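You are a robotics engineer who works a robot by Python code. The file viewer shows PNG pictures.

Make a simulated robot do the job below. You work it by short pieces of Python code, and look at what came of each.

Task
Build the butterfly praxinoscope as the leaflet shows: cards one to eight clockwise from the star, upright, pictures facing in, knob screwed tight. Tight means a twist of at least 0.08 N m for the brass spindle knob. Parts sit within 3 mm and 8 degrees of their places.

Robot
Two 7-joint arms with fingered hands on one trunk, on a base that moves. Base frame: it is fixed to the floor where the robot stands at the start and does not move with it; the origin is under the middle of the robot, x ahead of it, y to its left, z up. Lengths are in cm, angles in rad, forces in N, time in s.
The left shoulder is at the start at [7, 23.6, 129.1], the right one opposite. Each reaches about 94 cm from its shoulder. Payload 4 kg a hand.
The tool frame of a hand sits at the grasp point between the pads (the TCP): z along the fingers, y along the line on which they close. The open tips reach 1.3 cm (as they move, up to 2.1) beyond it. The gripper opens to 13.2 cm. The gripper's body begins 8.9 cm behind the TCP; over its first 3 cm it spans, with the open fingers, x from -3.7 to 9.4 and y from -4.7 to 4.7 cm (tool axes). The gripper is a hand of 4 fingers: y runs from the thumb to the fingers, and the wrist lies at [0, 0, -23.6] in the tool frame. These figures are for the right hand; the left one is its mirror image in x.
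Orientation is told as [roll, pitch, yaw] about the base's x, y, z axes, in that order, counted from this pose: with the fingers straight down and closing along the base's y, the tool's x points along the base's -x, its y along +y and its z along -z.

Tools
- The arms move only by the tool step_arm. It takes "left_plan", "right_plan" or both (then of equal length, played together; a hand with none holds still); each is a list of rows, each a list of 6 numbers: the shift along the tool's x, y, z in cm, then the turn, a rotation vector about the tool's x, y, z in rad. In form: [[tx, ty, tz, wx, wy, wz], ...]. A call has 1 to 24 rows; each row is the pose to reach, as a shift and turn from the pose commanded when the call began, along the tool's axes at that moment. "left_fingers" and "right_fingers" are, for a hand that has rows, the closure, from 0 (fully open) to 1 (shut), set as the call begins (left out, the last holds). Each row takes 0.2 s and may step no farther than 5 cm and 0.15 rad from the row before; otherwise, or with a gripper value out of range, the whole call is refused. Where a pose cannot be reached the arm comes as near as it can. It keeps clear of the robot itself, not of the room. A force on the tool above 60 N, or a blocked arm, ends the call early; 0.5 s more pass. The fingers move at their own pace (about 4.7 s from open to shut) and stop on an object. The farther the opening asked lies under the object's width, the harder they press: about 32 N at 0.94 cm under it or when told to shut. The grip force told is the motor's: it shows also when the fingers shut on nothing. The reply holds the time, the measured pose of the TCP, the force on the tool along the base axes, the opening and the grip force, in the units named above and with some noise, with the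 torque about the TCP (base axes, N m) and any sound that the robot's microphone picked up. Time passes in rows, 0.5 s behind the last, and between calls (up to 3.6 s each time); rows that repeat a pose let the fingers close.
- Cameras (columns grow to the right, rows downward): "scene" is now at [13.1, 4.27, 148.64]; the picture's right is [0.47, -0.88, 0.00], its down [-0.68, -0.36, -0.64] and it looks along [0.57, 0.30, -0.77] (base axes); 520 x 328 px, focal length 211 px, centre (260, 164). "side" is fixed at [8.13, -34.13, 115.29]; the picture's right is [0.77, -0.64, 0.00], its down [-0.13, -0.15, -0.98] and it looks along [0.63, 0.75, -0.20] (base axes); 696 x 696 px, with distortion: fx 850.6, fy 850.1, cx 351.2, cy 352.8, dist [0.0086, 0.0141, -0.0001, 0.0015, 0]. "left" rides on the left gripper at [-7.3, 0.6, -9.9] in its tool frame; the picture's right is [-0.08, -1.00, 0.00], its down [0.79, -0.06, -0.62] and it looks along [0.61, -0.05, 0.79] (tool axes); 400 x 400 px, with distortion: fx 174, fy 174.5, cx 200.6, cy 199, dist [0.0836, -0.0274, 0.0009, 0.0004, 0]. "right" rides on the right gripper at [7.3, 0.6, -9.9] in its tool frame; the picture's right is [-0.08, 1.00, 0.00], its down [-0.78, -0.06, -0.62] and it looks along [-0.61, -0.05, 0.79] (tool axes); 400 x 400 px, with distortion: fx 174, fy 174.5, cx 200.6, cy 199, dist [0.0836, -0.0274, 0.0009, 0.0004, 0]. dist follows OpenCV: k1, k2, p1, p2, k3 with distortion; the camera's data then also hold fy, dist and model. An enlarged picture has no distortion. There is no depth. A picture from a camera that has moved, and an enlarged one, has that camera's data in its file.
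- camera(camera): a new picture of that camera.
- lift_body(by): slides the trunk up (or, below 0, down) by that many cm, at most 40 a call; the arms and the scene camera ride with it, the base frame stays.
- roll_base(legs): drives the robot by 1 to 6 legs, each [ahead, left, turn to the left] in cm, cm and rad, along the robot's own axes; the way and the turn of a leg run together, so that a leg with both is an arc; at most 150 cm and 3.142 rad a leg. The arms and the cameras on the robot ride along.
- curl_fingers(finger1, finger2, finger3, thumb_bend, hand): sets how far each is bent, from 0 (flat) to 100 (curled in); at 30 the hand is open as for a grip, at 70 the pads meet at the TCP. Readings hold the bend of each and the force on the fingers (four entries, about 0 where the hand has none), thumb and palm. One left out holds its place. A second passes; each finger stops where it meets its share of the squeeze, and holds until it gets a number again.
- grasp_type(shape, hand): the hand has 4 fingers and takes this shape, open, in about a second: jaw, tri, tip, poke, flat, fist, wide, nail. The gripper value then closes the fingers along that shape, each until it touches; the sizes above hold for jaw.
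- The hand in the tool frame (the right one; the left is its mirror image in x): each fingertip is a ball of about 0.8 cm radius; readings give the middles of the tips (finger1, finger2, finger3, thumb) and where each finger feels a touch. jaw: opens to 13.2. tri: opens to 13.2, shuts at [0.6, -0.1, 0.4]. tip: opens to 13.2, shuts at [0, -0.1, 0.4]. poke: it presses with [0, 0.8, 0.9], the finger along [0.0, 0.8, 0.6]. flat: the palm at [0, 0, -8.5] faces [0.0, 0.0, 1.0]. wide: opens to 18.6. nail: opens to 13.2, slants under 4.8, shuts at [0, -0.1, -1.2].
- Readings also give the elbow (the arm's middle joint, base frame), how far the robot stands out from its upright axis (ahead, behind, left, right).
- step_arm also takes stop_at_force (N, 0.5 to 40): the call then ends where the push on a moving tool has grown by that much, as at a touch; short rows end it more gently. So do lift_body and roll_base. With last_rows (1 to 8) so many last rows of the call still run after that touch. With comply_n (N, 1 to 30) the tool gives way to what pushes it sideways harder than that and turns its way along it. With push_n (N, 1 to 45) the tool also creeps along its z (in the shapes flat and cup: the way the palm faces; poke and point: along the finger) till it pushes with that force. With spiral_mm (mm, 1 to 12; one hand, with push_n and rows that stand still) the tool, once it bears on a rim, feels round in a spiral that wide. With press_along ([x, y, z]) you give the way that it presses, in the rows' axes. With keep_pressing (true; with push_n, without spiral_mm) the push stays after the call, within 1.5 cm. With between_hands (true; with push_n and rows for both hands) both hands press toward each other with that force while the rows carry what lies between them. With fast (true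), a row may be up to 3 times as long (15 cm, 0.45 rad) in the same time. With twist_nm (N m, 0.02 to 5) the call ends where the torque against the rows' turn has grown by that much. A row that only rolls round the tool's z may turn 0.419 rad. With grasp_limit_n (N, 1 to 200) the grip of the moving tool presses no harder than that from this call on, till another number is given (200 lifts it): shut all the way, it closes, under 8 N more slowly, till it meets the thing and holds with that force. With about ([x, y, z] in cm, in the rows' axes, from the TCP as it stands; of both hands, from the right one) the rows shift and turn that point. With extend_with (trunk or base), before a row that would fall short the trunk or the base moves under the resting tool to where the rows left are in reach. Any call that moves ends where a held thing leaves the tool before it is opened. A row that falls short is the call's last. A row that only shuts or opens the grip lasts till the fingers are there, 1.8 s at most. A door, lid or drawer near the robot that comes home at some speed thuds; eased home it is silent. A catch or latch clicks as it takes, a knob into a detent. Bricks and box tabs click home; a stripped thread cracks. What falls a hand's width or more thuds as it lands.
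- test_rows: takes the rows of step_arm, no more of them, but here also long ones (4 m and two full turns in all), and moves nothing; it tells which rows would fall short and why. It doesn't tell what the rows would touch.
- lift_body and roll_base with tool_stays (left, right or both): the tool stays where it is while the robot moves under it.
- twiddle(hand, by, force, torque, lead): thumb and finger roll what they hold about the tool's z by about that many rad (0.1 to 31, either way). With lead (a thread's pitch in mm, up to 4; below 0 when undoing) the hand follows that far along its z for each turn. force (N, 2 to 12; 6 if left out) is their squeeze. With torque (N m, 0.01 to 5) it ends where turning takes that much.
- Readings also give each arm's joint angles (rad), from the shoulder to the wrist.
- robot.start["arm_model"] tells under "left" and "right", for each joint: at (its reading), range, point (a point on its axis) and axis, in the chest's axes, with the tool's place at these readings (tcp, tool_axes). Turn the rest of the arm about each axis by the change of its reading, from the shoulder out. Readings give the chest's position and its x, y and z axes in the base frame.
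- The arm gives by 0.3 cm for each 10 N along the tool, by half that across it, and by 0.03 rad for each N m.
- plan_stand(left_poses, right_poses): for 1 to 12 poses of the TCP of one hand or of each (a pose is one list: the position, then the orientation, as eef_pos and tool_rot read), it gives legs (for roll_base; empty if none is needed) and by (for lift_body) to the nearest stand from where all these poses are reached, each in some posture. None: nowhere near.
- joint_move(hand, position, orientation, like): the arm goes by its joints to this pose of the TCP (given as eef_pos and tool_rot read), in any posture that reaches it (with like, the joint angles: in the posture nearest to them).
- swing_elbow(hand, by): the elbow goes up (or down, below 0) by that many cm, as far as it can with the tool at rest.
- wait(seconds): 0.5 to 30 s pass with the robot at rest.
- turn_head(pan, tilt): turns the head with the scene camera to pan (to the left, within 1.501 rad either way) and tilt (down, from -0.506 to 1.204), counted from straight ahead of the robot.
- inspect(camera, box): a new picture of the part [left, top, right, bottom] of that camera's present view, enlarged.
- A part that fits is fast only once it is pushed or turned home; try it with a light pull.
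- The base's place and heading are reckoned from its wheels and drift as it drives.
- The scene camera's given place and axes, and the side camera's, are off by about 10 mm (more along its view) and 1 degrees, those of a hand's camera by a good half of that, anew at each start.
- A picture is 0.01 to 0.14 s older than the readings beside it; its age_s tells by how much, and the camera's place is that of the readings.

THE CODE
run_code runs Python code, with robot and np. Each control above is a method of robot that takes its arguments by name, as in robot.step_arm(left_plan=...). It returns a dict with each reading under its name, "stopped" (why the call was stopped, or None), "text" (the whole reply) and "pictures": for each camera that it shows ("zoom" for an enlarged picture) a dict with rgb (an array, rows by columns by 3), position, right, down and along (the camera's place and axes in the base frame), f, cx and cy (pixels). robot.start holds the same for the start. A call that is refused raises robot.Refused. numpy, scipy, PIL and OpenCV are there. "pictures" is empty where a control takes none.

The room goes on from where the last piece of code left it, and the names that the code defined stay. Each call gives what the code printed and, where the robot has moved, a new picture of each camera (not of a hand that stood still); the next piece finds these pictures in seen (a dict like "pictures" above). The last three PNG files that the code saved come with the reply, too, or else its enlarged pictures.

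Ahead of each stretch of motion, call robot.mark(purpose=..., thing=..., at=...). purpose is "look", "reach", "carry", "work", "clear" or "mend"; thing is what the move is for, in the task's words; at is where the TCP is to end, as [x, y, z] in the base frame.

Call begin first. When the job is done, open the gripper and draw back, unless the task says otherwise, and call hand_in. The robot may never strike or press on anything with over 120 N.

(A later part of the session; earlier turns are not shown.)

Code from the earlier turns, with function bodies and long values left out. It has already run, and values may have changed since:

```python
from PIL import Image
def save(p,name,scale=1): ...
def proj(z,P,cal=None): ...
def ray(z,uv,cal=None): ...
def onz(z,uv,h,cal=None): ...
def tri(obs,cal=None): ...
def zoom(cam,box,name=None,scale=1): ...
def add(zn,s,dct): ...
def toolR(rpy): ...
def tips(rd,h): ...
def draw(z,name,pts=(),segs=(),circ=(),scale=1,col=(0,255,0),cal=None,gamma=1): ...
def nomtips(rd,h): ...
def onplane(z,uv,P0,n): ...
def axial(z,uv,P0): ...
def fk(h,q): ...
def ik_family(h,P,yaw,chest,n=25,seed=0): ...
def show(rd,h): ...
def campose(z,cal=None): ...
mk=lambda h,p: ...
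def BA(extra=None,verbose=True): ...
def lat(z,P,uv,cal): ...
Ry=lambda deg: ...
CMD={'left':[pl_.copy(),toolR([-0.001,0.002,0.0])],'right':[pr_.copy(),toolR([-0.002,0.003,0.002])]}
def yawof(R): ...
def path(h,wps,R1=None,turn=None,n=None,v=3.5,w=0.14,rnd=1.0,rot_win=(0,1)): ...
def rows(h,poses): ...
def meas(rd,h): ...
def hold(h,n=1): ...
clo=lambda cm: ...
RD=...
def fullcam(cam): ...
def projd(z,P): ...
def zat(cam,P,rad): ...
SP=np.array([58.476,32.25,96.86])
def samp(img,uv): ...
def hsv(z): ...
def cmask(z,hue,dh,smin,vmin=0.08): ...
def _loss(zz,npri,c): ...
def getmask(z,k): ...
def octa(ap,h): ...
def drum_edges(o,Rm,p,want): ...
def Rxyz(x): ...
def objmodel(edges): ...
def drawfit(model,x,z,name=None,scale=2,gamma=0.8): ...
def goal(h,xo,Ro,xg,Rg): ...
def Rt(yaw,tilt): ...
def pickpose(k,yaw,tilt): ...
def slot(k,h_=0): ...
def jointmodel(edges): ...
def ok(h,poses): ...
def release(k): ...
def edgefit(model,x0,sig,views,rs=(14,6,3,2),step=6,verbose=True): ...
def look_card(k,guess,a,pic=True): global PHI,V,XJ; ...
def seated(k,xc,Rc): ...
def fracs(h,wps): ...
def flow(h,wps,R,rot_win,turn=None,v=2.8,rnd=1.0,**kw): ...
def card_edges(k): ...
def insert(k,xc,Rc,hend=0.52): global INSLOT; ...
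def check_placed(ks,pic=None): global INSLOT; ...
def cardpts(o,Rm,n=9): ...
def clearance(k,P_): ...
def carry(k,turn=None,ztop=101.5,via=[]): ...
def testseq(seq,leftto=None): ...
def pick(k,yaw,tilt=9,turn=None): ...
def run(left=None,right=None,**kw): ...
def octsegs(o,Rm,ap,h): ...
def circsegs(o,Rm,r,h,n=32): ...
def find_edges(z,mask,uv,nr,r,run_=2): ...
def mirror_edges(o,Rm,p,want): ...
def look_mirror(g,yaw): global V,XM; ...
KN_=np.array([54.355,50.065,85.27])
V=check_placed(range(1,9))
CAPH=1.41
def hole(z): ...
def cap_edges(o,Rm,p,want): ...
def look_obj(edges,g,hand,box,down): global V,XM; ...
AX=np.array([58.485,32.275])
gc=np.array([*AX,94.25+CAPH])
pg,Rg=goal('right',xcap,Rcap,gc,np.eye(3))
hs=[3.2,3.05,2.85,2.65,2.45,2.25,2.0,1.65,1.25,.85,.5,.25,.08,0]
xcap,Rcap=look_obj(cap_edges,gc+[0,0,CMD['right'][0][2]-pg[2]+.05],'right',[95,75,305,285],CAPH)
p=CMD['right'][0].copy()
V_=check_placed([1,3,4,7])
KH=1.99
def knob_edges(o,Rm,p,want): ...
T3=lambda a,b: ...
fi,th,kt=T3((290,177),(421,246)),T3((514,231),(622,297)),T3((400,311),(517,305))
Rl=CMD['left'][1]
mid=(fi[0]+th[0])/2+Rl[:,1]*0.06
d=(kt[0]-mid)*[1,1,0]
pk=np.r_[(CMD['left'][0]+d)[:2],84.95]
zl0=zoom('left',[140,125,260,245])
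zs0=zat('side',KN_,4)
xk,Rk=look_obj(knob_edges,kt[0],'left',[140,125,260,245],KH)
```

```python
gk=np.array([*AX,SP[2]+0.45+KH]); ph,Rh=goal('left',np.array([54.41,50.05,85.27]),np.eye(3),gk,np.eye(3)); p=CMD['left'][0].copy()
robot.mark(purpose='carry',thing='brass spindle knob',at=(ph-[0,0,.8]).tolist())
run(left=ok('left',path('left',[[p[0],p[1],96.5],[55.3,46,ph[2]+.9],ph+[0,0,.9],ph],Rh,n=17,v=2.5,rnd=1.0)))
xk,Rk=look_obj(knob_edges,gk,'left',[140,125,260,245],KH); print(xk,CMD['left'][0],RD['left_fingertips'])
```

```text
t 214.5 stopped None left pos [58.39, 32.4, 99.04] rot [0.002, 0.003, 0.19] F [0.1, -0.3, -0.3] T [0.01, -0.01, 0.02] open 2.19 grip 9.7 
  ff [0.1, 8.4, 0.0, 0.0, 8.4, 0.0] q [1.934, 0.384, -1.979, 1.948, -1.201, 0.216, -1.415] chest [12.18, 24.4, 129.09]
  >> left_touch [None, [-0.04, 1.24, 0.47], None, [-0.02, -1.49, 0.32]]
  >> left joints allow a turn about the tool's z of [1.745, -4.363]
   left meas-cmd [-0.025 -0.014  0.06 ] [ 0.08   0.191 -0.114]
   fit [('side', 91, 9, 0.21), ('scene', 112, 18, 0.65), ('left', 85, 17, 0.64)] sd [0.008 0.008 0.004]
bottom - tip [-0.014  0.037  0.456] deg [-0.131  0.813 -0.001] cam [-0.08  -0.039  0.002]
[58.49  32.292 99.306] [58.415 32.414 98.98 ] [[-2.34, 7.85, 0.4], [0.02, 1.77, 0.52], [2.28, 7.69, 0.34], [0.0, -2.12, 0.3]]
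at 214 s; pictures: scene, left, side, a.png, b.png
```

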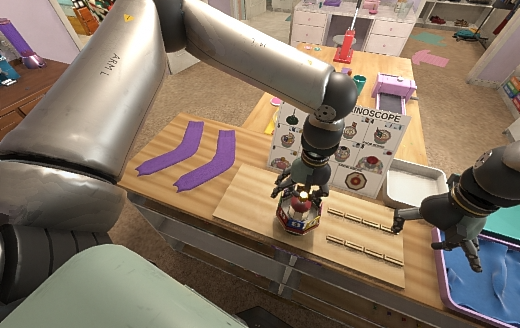

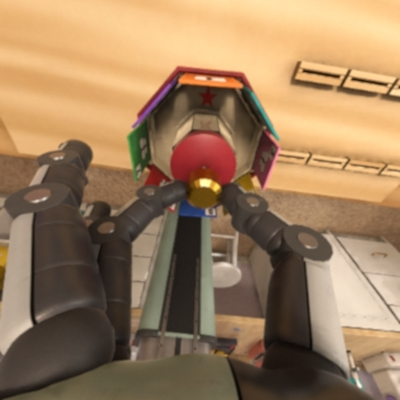

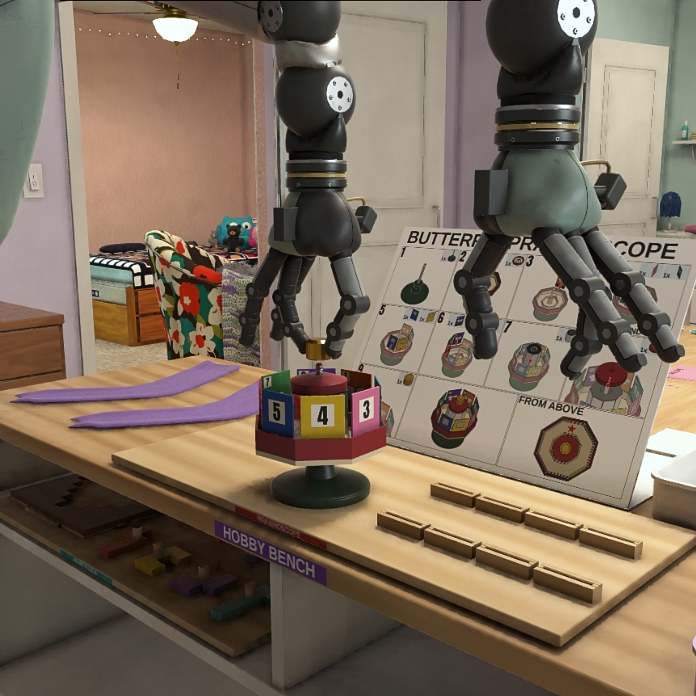

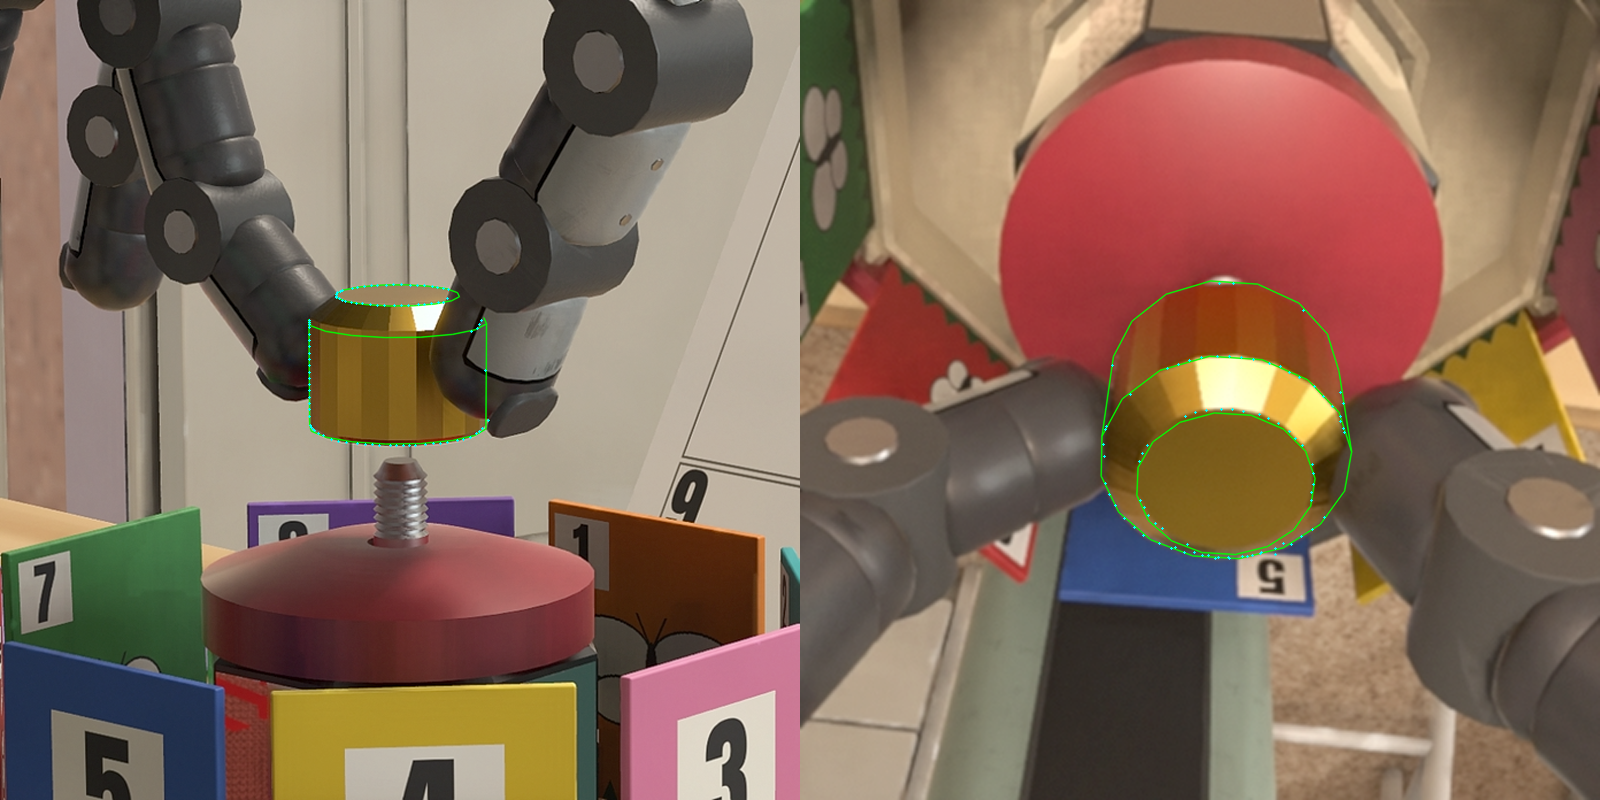

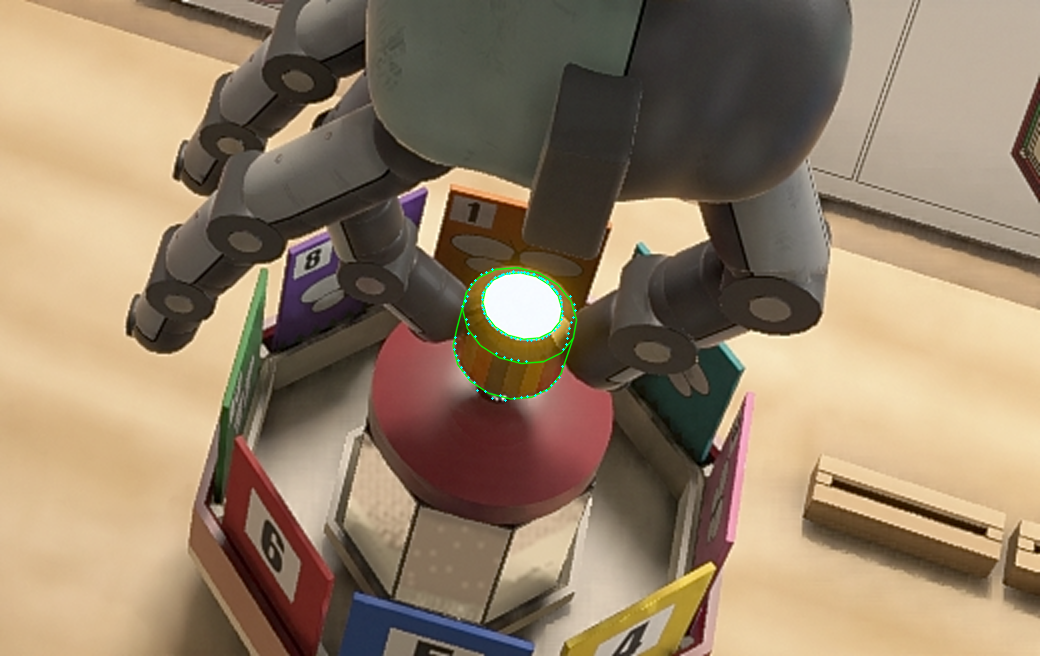

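```python
p=CMD['left'][0]+[0.02,-0.02,0]; Rl=CMD['left'][1].copy(); PK=p.copy()
run(left=[(p-[0,0,h_],Rl) for h_ in [0.15,0.3]+list(np.arange(0.4,1.55,0.08))],stop_at_force=2.5)
print([l for l in RD['text'].split('\n') if not l.startswith(('left_','right_','chest','head','robot x','stands','trunk'))])
xk,Rk=look_obj(knob_edges,np.r_[AX,CMD['left'][0][2]+0.33],'left',[140,125,260,245],KH); print(xk,CMD['left'][0],RD['left_fingertips'])
```

```text
(planned end [58.435 32.394 97.46 ] )
t 217.9 stopped stopped in row 15 (left hand): the force on the tool changed by as much as was asked; the commanded pose now lies on the row's line, as far along as the tool got left pos [58.43, 32.44, 97.64] rot [0.002, 0.003, 0.19] F [0.6, -1.4, -2.2] T [0.04, 0.0, -0.03] open 2.19 grip 9.9 
  ff [0.0, 8.3, 0.0, 0.1, 8.6, 0.1] q [1.911, 0.379, -1.99, 1.941, -1.19, 0.192, -1.419] chest [12.2, 24.4, 129.09]
  >> left_touch [None, [-0.02, 1.21, 0.49], None, [-0.01, -1.4, 0.26]]
  >> left joints allow a turn about the tool's z of [1.745, -4.363]
  >> stopped in row 15 (left hand) the force on the tool changed by as much as was asked; the commanded pose now lies on the row's line, as far along as the tool got
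   left meas-cmd [0. 0. 0.] [ 0.08   0.191 -0.114]
['time: 217.9', "left joints allow a turn about the tool's z of: [1.745, -4.363]", "stopped in row 15 (left hand): the force on the tool changed by as much as was asked; the commanded pose now lies on the row's line, as far along as the tool got"]
   fit [('side', 93, 9, 0.25), ('scene', 117, 18, 0.55), ('left', 84, 20, 0.62)] sd [0.007 0.008 0.004]
bottom - tip [ 0.057  0.074 -0.743] deg [-0.088 -0.163 -0.   ] cam [-0.113  0.027 -0.076]
[58.528 32.327 98.107] [58.43 32.44 97.64] [[-2.34, 7.85, 0.4], [0.02, 1.77, 0.52], [2.28, 7.69, 0.34], [0.0, -2.12, 0.3]]
at 218 s; pictures: scene, left, side, a.png, b.png
```

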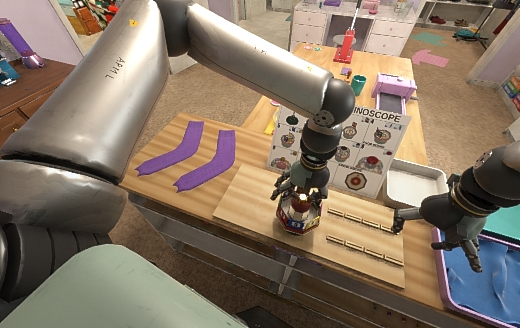

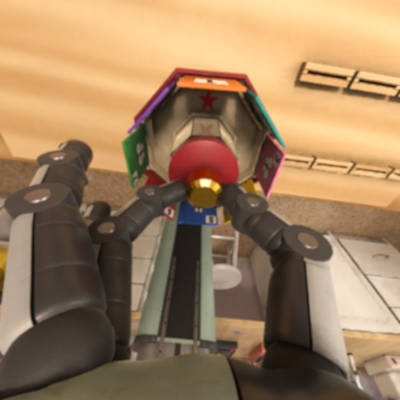

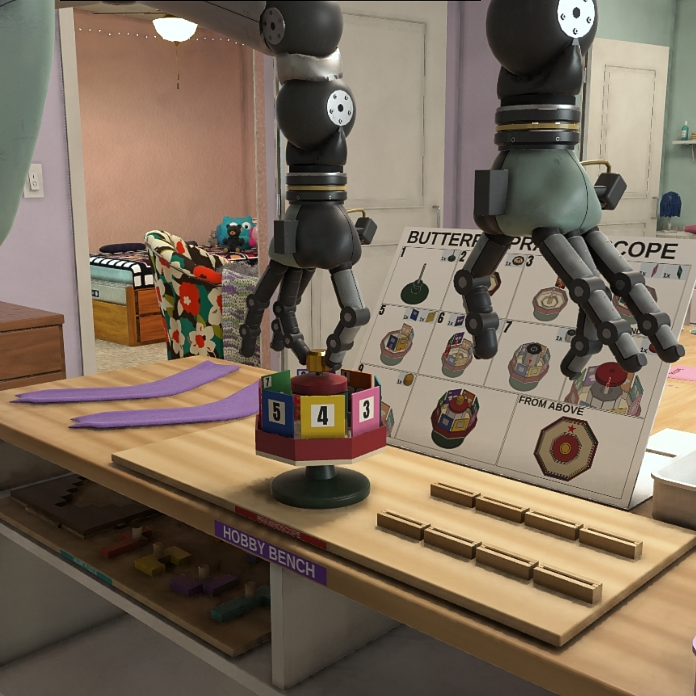

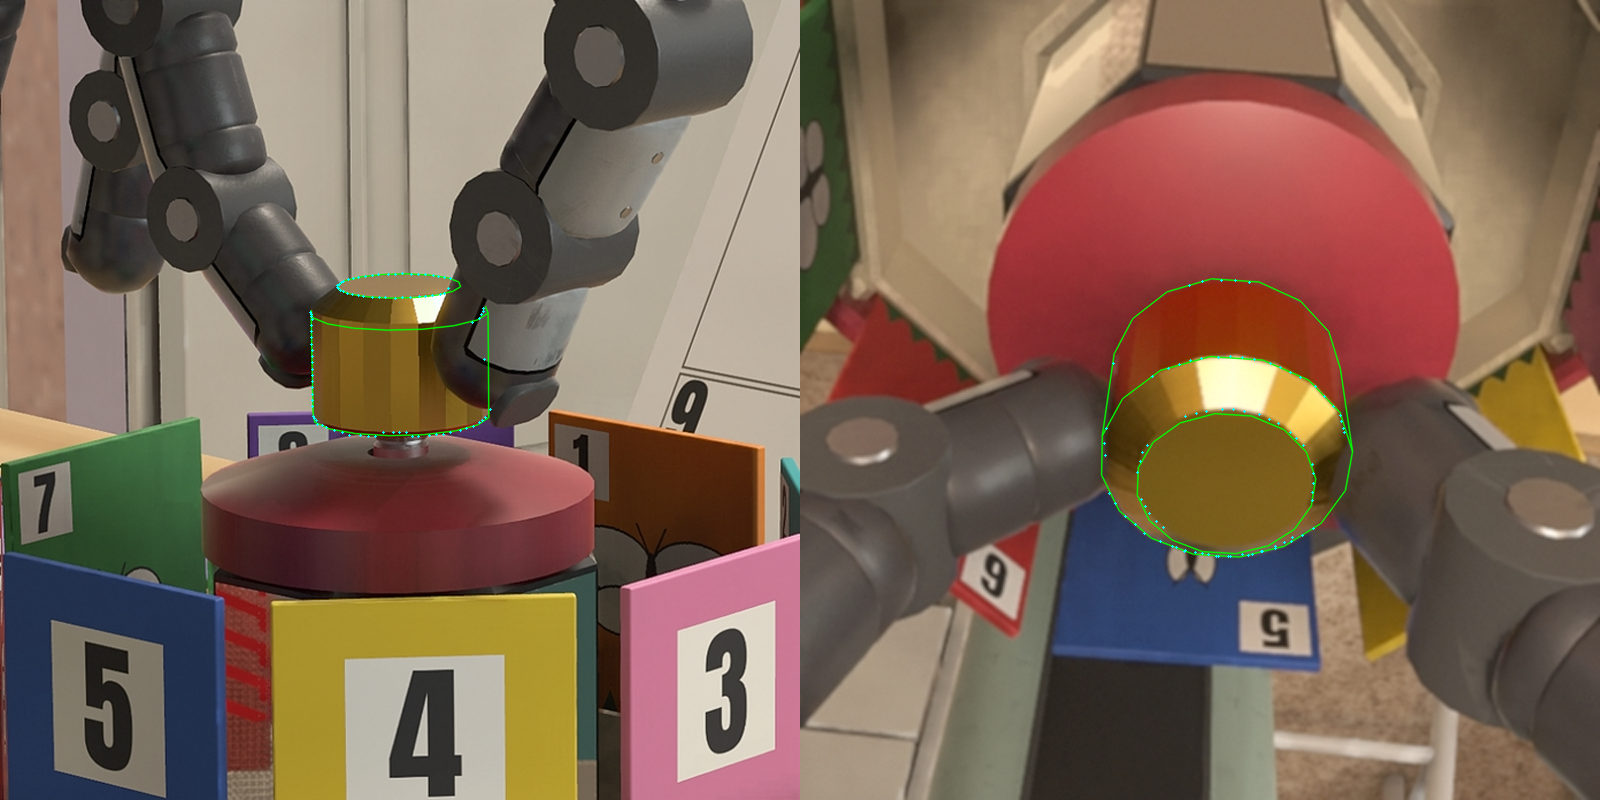

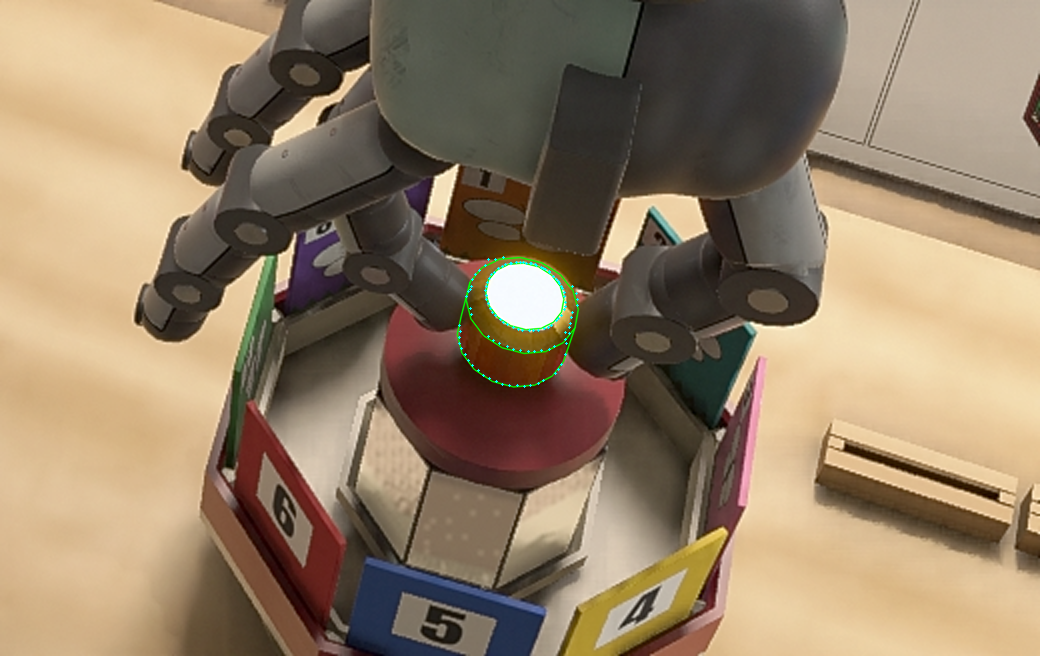

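```python
robot.mark(purpose='work',thing='brass spindle knob',at=[58.43,32.4,97.3])
run(left=hold('left',6),push_n=2.5)
info=lambda:print([l for l in RD['text'].split('\n') if not l.startswith(('left_','right_','chest','head','robot x','stands','trunk'))])
info(); xk,Rk=look_obj(knob_edges,np.r_[AX,CMD['left'][0][2]+0.38],'left',[140,125,260,245],KH); print(xk,CMD['left'][0],RD['left_fingertips'])
```

```text
(planned end [58.43 32.44 97.64] )
t 219.3 stopped None left pos [58.47, 32.44, 97.72] rot [0.002, 0.001, 0.19] F [-0.3, -0.5, 2.8] T [0.04, 0.02, -0.05] open 2.19 grip 9.6 
  ff [0.1, 9.2, 0.1, 0.0, 9.1, 0.0] q [1.909, 0.377, -1.991, 1.939, -1.189, 0.19, -1.421] chest [12.15, 24.4, 129.1]
  >> left_mean force [0.11, -0.07, 1.98]
  >> left_touch [None, [0.07, 1.19, 0.51], None, [-0.01, -1.41, 0.29]]
  >> right_mean force [0.36, -0.21, 0.18]
  >> left joints allow a turn about the tool's z of [1.745, -4.363]
   left meas-cmd [0. 0. 0.] [ 0.102  0.078 -0.114]
['time: 219.3', "left joints allow a turn about the tool's z of: [1.745, -4.363]"]
   fit [('side', 95, 9, 0.3), ('scene', 118, 18, 0.57), ('left', 84, 20, 0.63)] sd [0.007 0.008 0.004]
bottom - tip [ 0.057  0.07  -0.743] deg [-0.196 -0.202 -0.001] cam [-0.091 -0.026  0.024]
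[58.526 32.326 98.107] [58.47 32.44 97.72] [[-2.34, 7.85, 0.4], [0.02, 1.77, 0.52], [2.28, 7.69, 0.34], [0.0, -2.12, 0.3]]
at 219 s; pictures: scene, side, a.png, b.png
```

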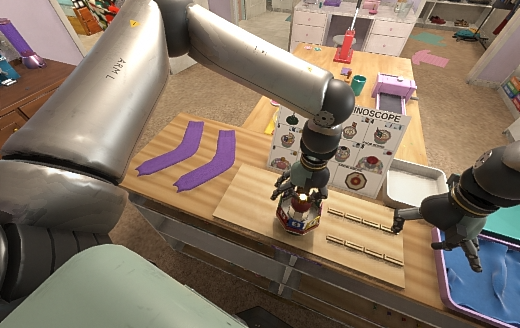

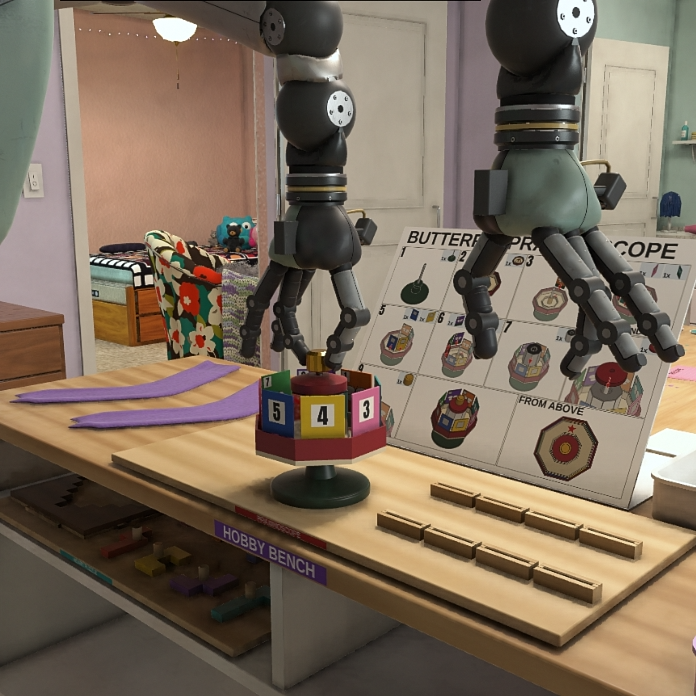

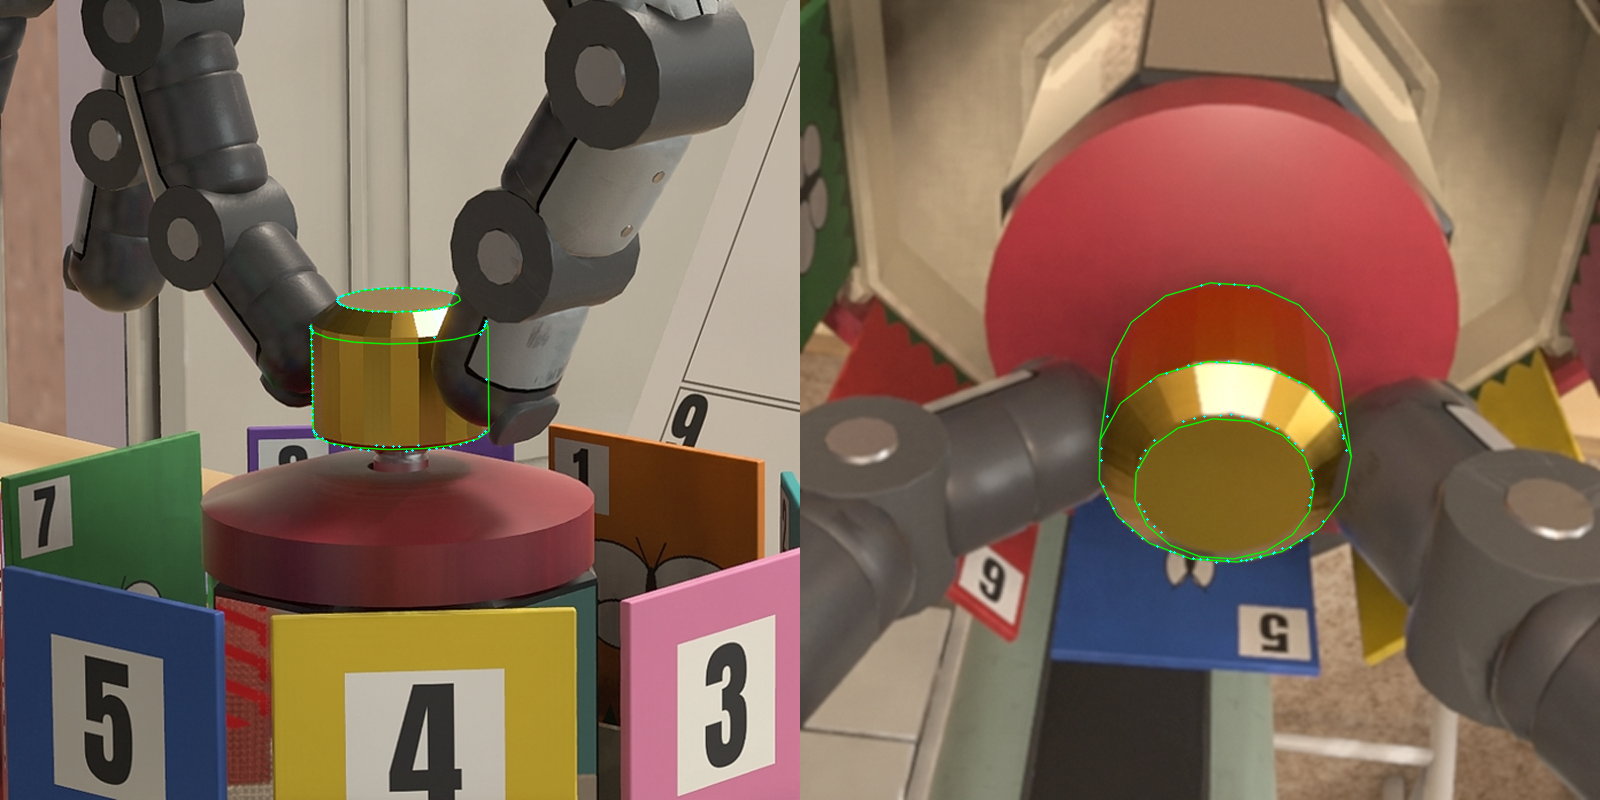

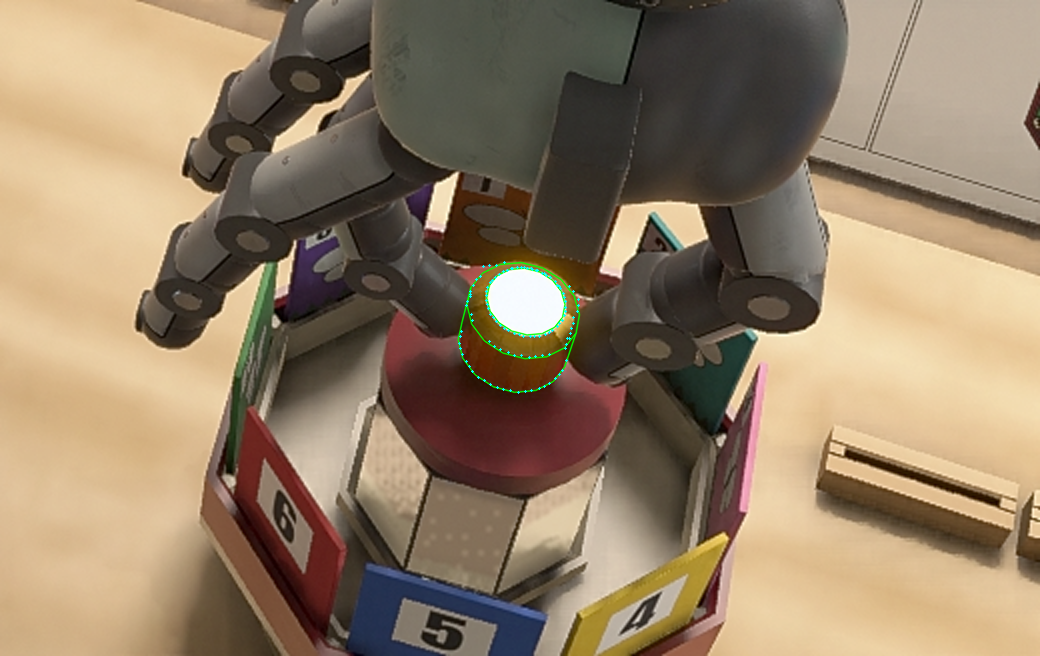

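```python
zbase0=zat('side',[*AX,86],5.5)
RD=robot.twiddle(hand='left',by=6.3,force=7,torque=0.12,lead=1.5); show(RD,'left'); info()
CMD['left']=[x_.copy() for x_ in meas(RD,'left')]
xk,Rk=look_obj(knob_edges,xk-[0,0,.12],'left',[140,125,260,245],KH); print(xk,RD['left_fingertips'])
```

```text
t 242.7 stopped None left pos [58.48, 32.4, 97.51] rot [0.001, 0.005, 0.176] F [0.4, 0.1, 0.2] T [0.0, 0.01, -0.02] open 3.02 grip 0.1 
  ff [0.0, 0.0, 0.1, 0.0, 0.0, 0.1] q [1.698, 0.428, -1.73, 1.899, -1.431, 0.079, -1.499] chest [12.17, 24.41, 129.11]
  >> left_mean force [0.07, 0.32, -0.1]
  >> right_mean force [-0.01, -0.14, -0.09]
  >> fingers rolled 6.301
  >> strokes 3
['time: 242.7', 'fingers rolled: 6.301', 'strokes: 3']
   fit [('side', 97, 9, 0.53), ('scene', 125, 18, 0.44), ('left', 75, 15, 0.68)] sd [0.007 0.007 0.003]
bottom - tip [ 0.059  0.06  -0.863] deg [ 0.004 -0.147  0.001] cam [-0.231 -0.082 -0.02 ]
[58.53  32.31  97.987] [[-2.33, 10.05, -1.17], [0.01, 2.38, 0.57], [2.27, 9.97, -1.03], [0.01, -2.49, 0.39]]
at 243 s; pictures: scene, left, side, a.png, b.png
```

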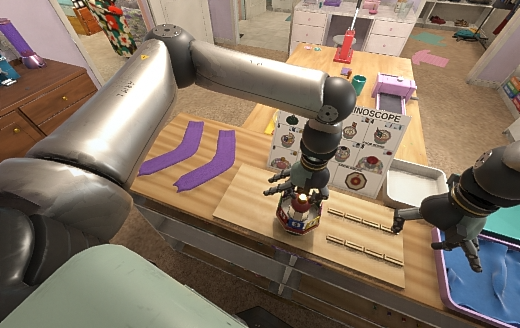

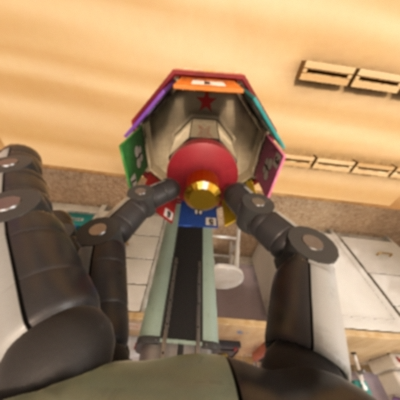

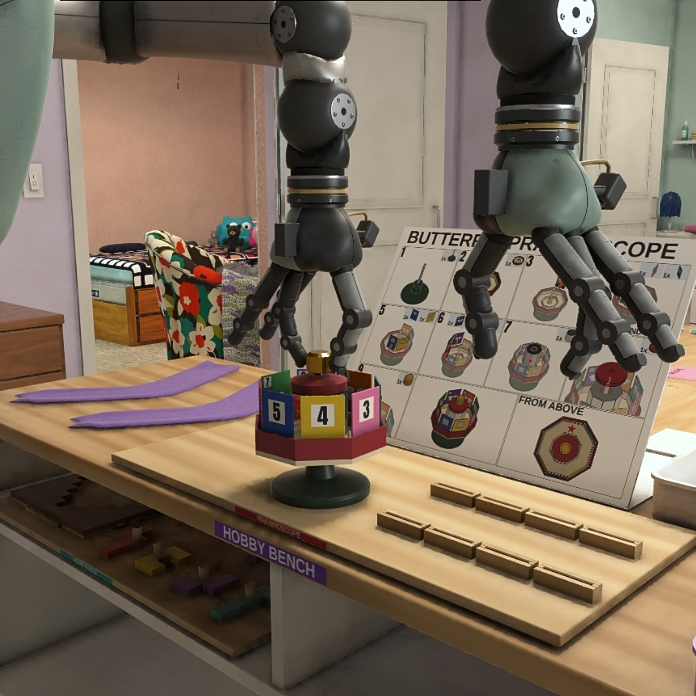

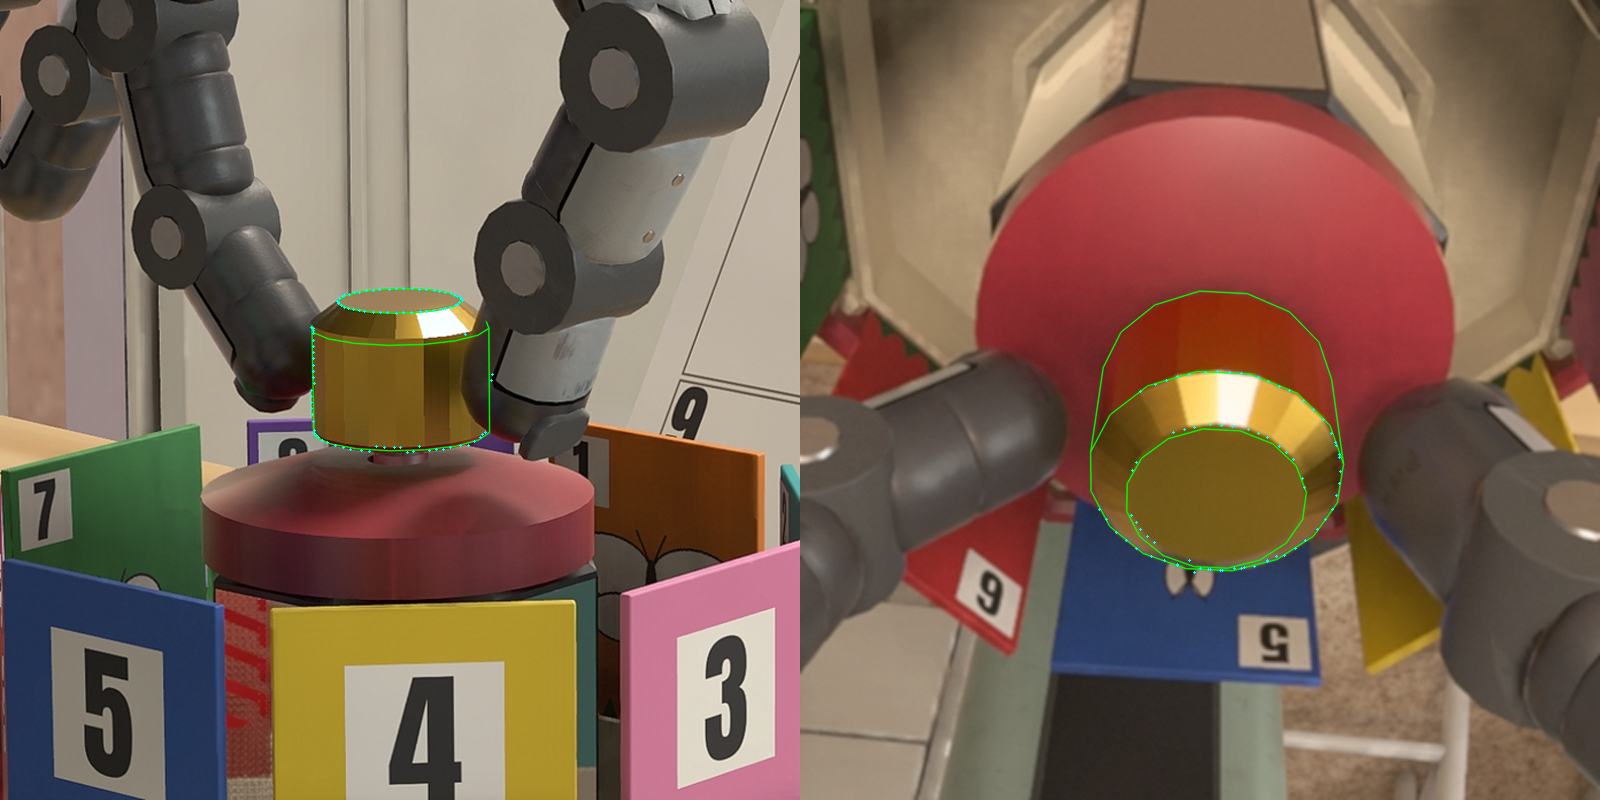

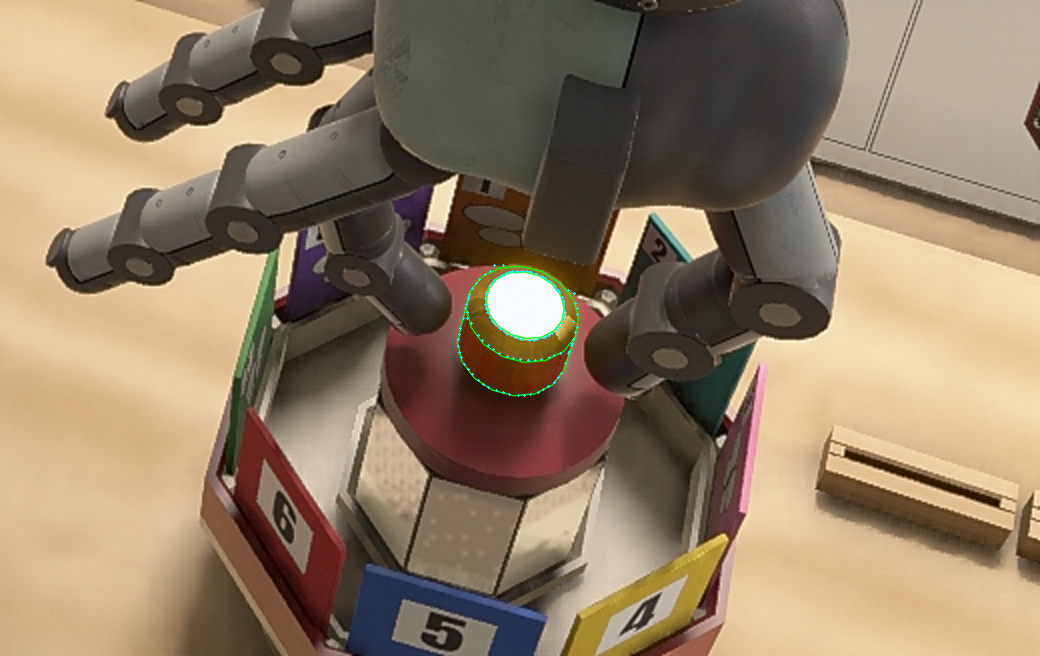

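```python
RD=robot.twiddle(hand='left',by=20,force=10,torque=0.12,lead=1.2); show(RD,'left'); info()
CMD['left']=[x_.copy() for x_ in meas(RD,'left')]
xk,Rk=look_obj(knob_edges,np.r_[xk[:2],CMD['left'][0][2]+0.47],'left',[140,125,260,245],KH); print(xk,RD['left_fingertips'])
V_=check_placed([3,4,5]); save(zat('side',[*AX,86],5.5),'c.png')
```

```text
t 293.7 stopped the twist at the wrist rose to the torque asked for left pos [58.64, 32.33, 96.9] rot [0.001, 0.017, 0.593] F [0.6, 0.0, -0.5] T [-0.02, 0.0, 0.04] open 2.9 grip 0.0 
  ff [0.1, 0.1, 0.0, 0.0, 0.0, 0.1] q [1.656, 0.436, -1.696, 1.883, -1.452, 0.059, -1.103] chest [12.17, 24.41, 129.11]
  >> left_mean force [0.54, 0.02, -0.05]
  >> right_mean force [0.17, -0.14, -0.13]
  >> fingers rolled 13.177
  >> strokes 6
['time: 293.7', 'fingers rolled: 13.177', 'strokes: 6', 'stopped: the twist at the wrist rose to the torque asked for']
   fit [('side', 57, 7, 0.95), ('scene', 121, 18, 0.56), ('left', 106, 27, 0.51)] sd [0.009 0.008 0.007]
bottom - tip [ 0.262  0.125 -1.537] deg [-0.235  0.39  -0.001] cam [ 0.183 -0.027 -0.33 ]
[58.752 32.384 97.313] [[-2.33, 9.83, -0.79], [-0.03, 2.26, 0.47], [2.3, 9.67, -0.67], [-0.06, -2.51, 0.41]]
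drum [-0.051  0.071  0.   ] [-0.044 -0.072  1.577]
 card 3 top off [-0.031  0.019  0.041] deg [ 0.034 -0.159  0.414] [91, 30]
 card 4 top off [-0.005 -0.084  0.032] deg [0.068 0.061 0.245] [87, 34]
 card 5 top off [ 0.078 -0.089  0.007] deg [-0.21  -0.285 -0.162] [66, 35]
at 294 s; pictures: scene, left, side, a.png, b.png, c.png
```

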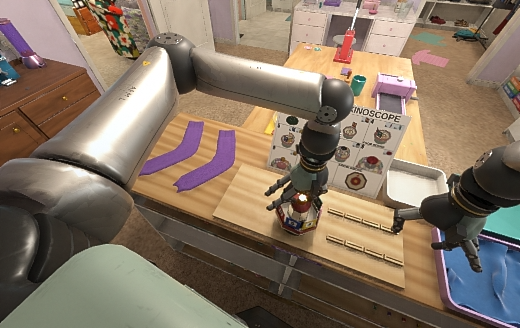

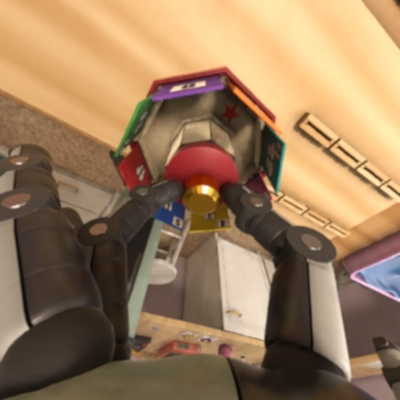

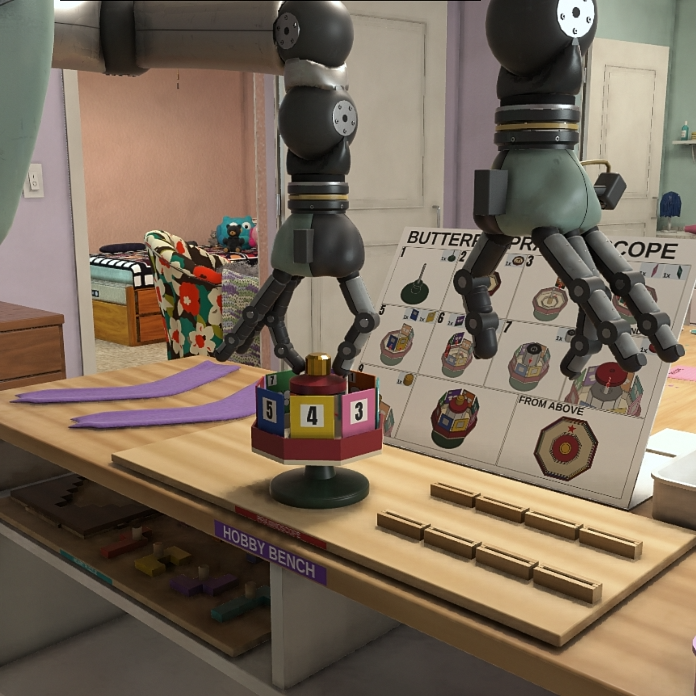

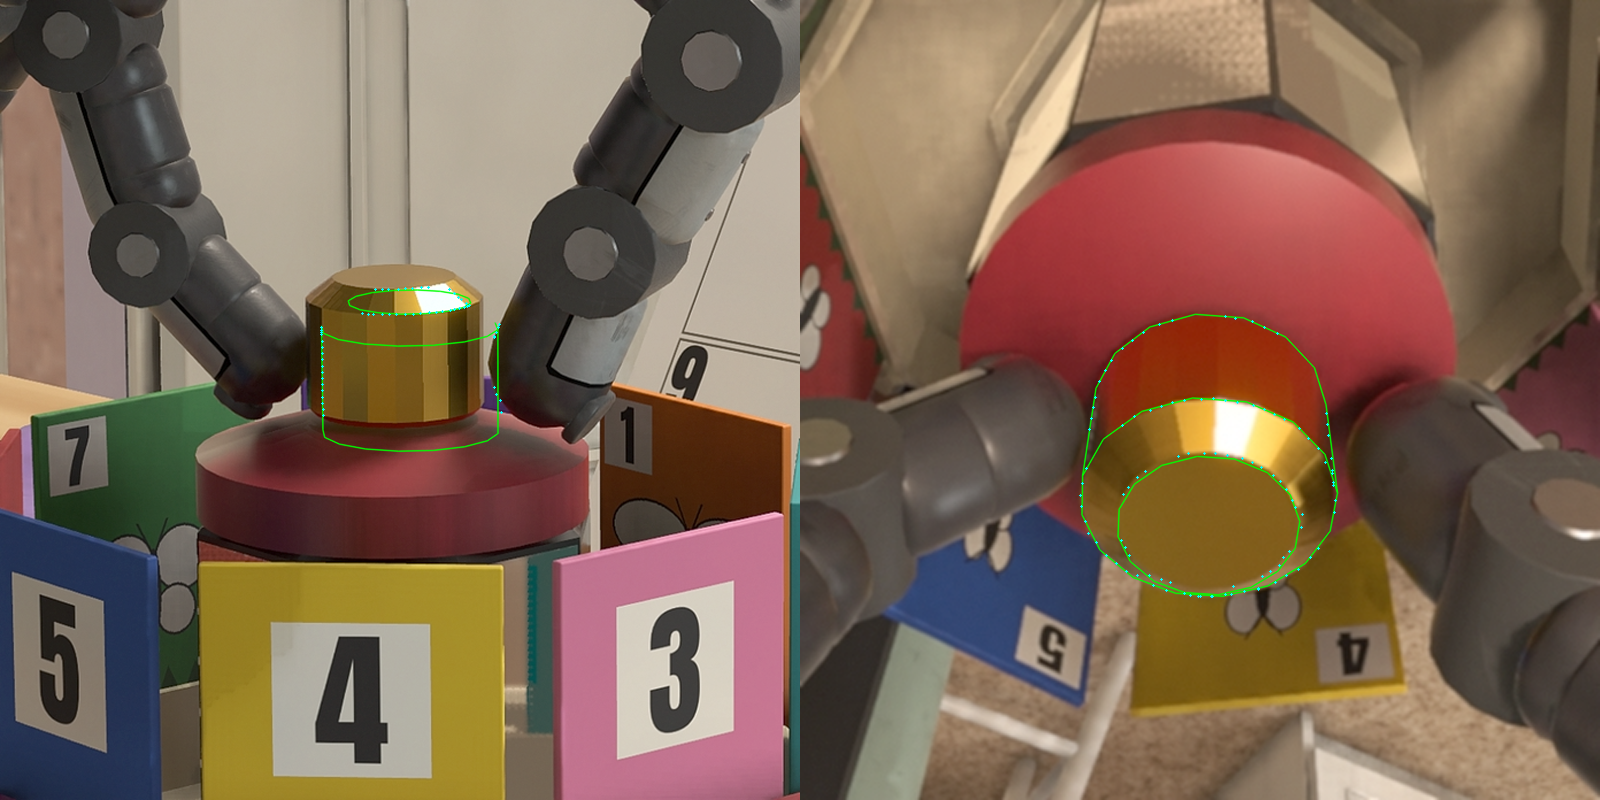

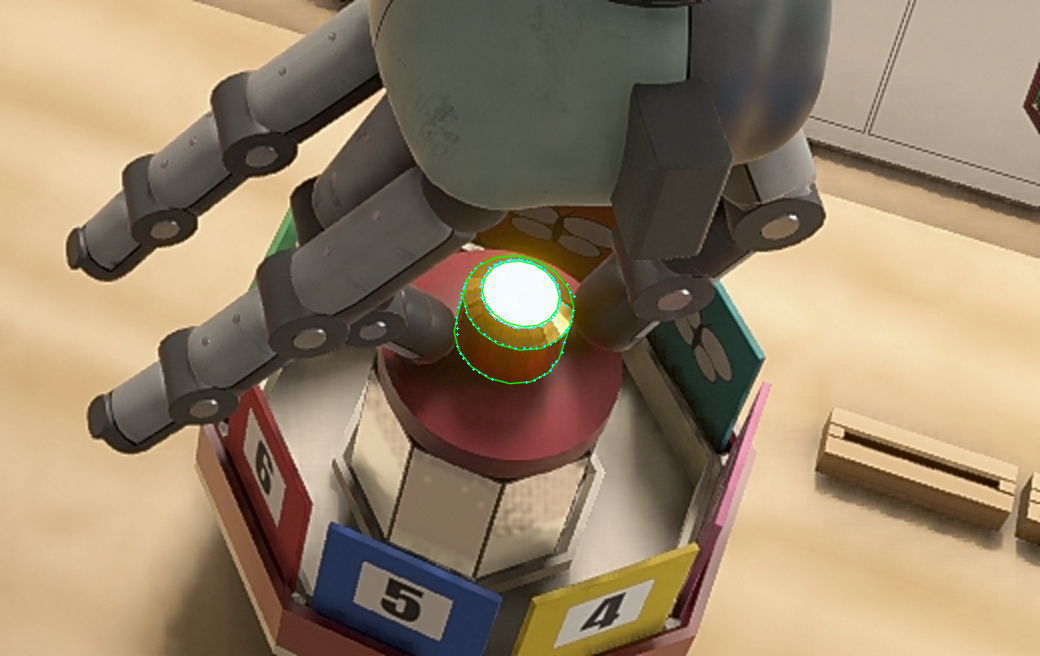

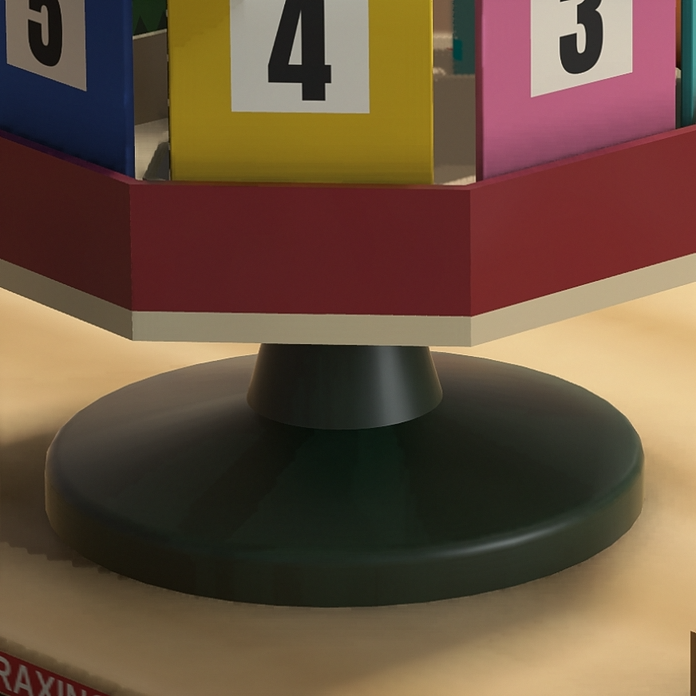

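```python
import inspect as _i
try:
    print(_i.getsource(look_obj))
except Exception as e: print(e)
show(RD,'left')
r=look_obj(knob_edges,np.r_[58.47,32.35,97.7],'left',[140,125,260,245],KH)
print(r)
z=zat('side',np.r_[58.48,32.3,96.5],4)
save(z,'k_side',1)
```

```text
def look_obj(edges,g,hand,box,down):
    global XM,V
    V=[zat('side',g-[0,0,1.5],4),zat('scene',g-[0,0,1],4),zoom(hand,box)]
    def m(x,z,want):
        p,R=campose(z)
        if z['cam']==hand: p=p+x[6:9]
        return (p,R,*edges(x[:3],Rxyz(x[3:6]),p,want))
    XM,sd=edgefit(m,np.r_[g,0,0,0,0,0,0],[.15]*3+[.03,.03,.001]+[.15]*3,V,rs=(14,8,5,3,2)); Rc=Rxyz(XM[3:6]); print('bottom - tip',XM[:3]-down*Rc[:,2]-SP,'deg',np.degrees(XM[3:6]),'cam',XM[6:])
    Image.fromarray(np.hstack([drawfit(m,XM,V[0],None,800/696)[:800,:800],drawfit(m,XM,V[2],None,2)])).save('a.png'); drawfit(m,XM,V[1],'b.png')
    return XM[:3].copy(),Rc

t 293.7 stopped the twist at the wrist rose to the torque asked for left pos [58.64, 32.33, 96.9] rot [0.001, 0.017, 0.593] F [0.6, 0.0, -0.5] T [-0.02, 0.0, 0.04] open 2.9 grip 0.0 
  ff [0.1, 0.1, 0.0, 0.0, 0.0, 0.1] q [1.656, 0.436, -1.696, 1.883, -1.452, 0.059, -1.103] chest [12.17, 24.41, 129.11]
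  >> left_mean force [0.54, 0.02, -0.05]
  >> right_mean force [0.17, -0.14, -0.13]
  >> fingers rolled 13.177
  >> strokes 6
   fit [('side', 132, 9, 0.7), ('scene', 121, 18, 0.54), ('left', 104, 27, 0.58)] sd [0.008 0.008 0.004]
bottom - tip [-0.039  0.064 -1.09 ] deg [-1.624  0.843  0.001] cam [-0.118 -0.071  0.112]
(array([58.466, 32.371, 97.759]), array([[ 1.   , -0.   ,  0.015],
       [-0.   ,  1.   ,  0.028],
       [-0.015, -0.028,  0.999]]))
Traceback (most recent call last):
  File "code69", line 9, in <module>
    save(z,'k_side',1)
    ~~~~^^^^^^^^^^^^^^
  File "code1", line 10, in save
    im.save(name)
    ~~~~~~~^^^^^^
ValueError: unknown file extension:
at 294 s; pictures: a.png, b.png
```

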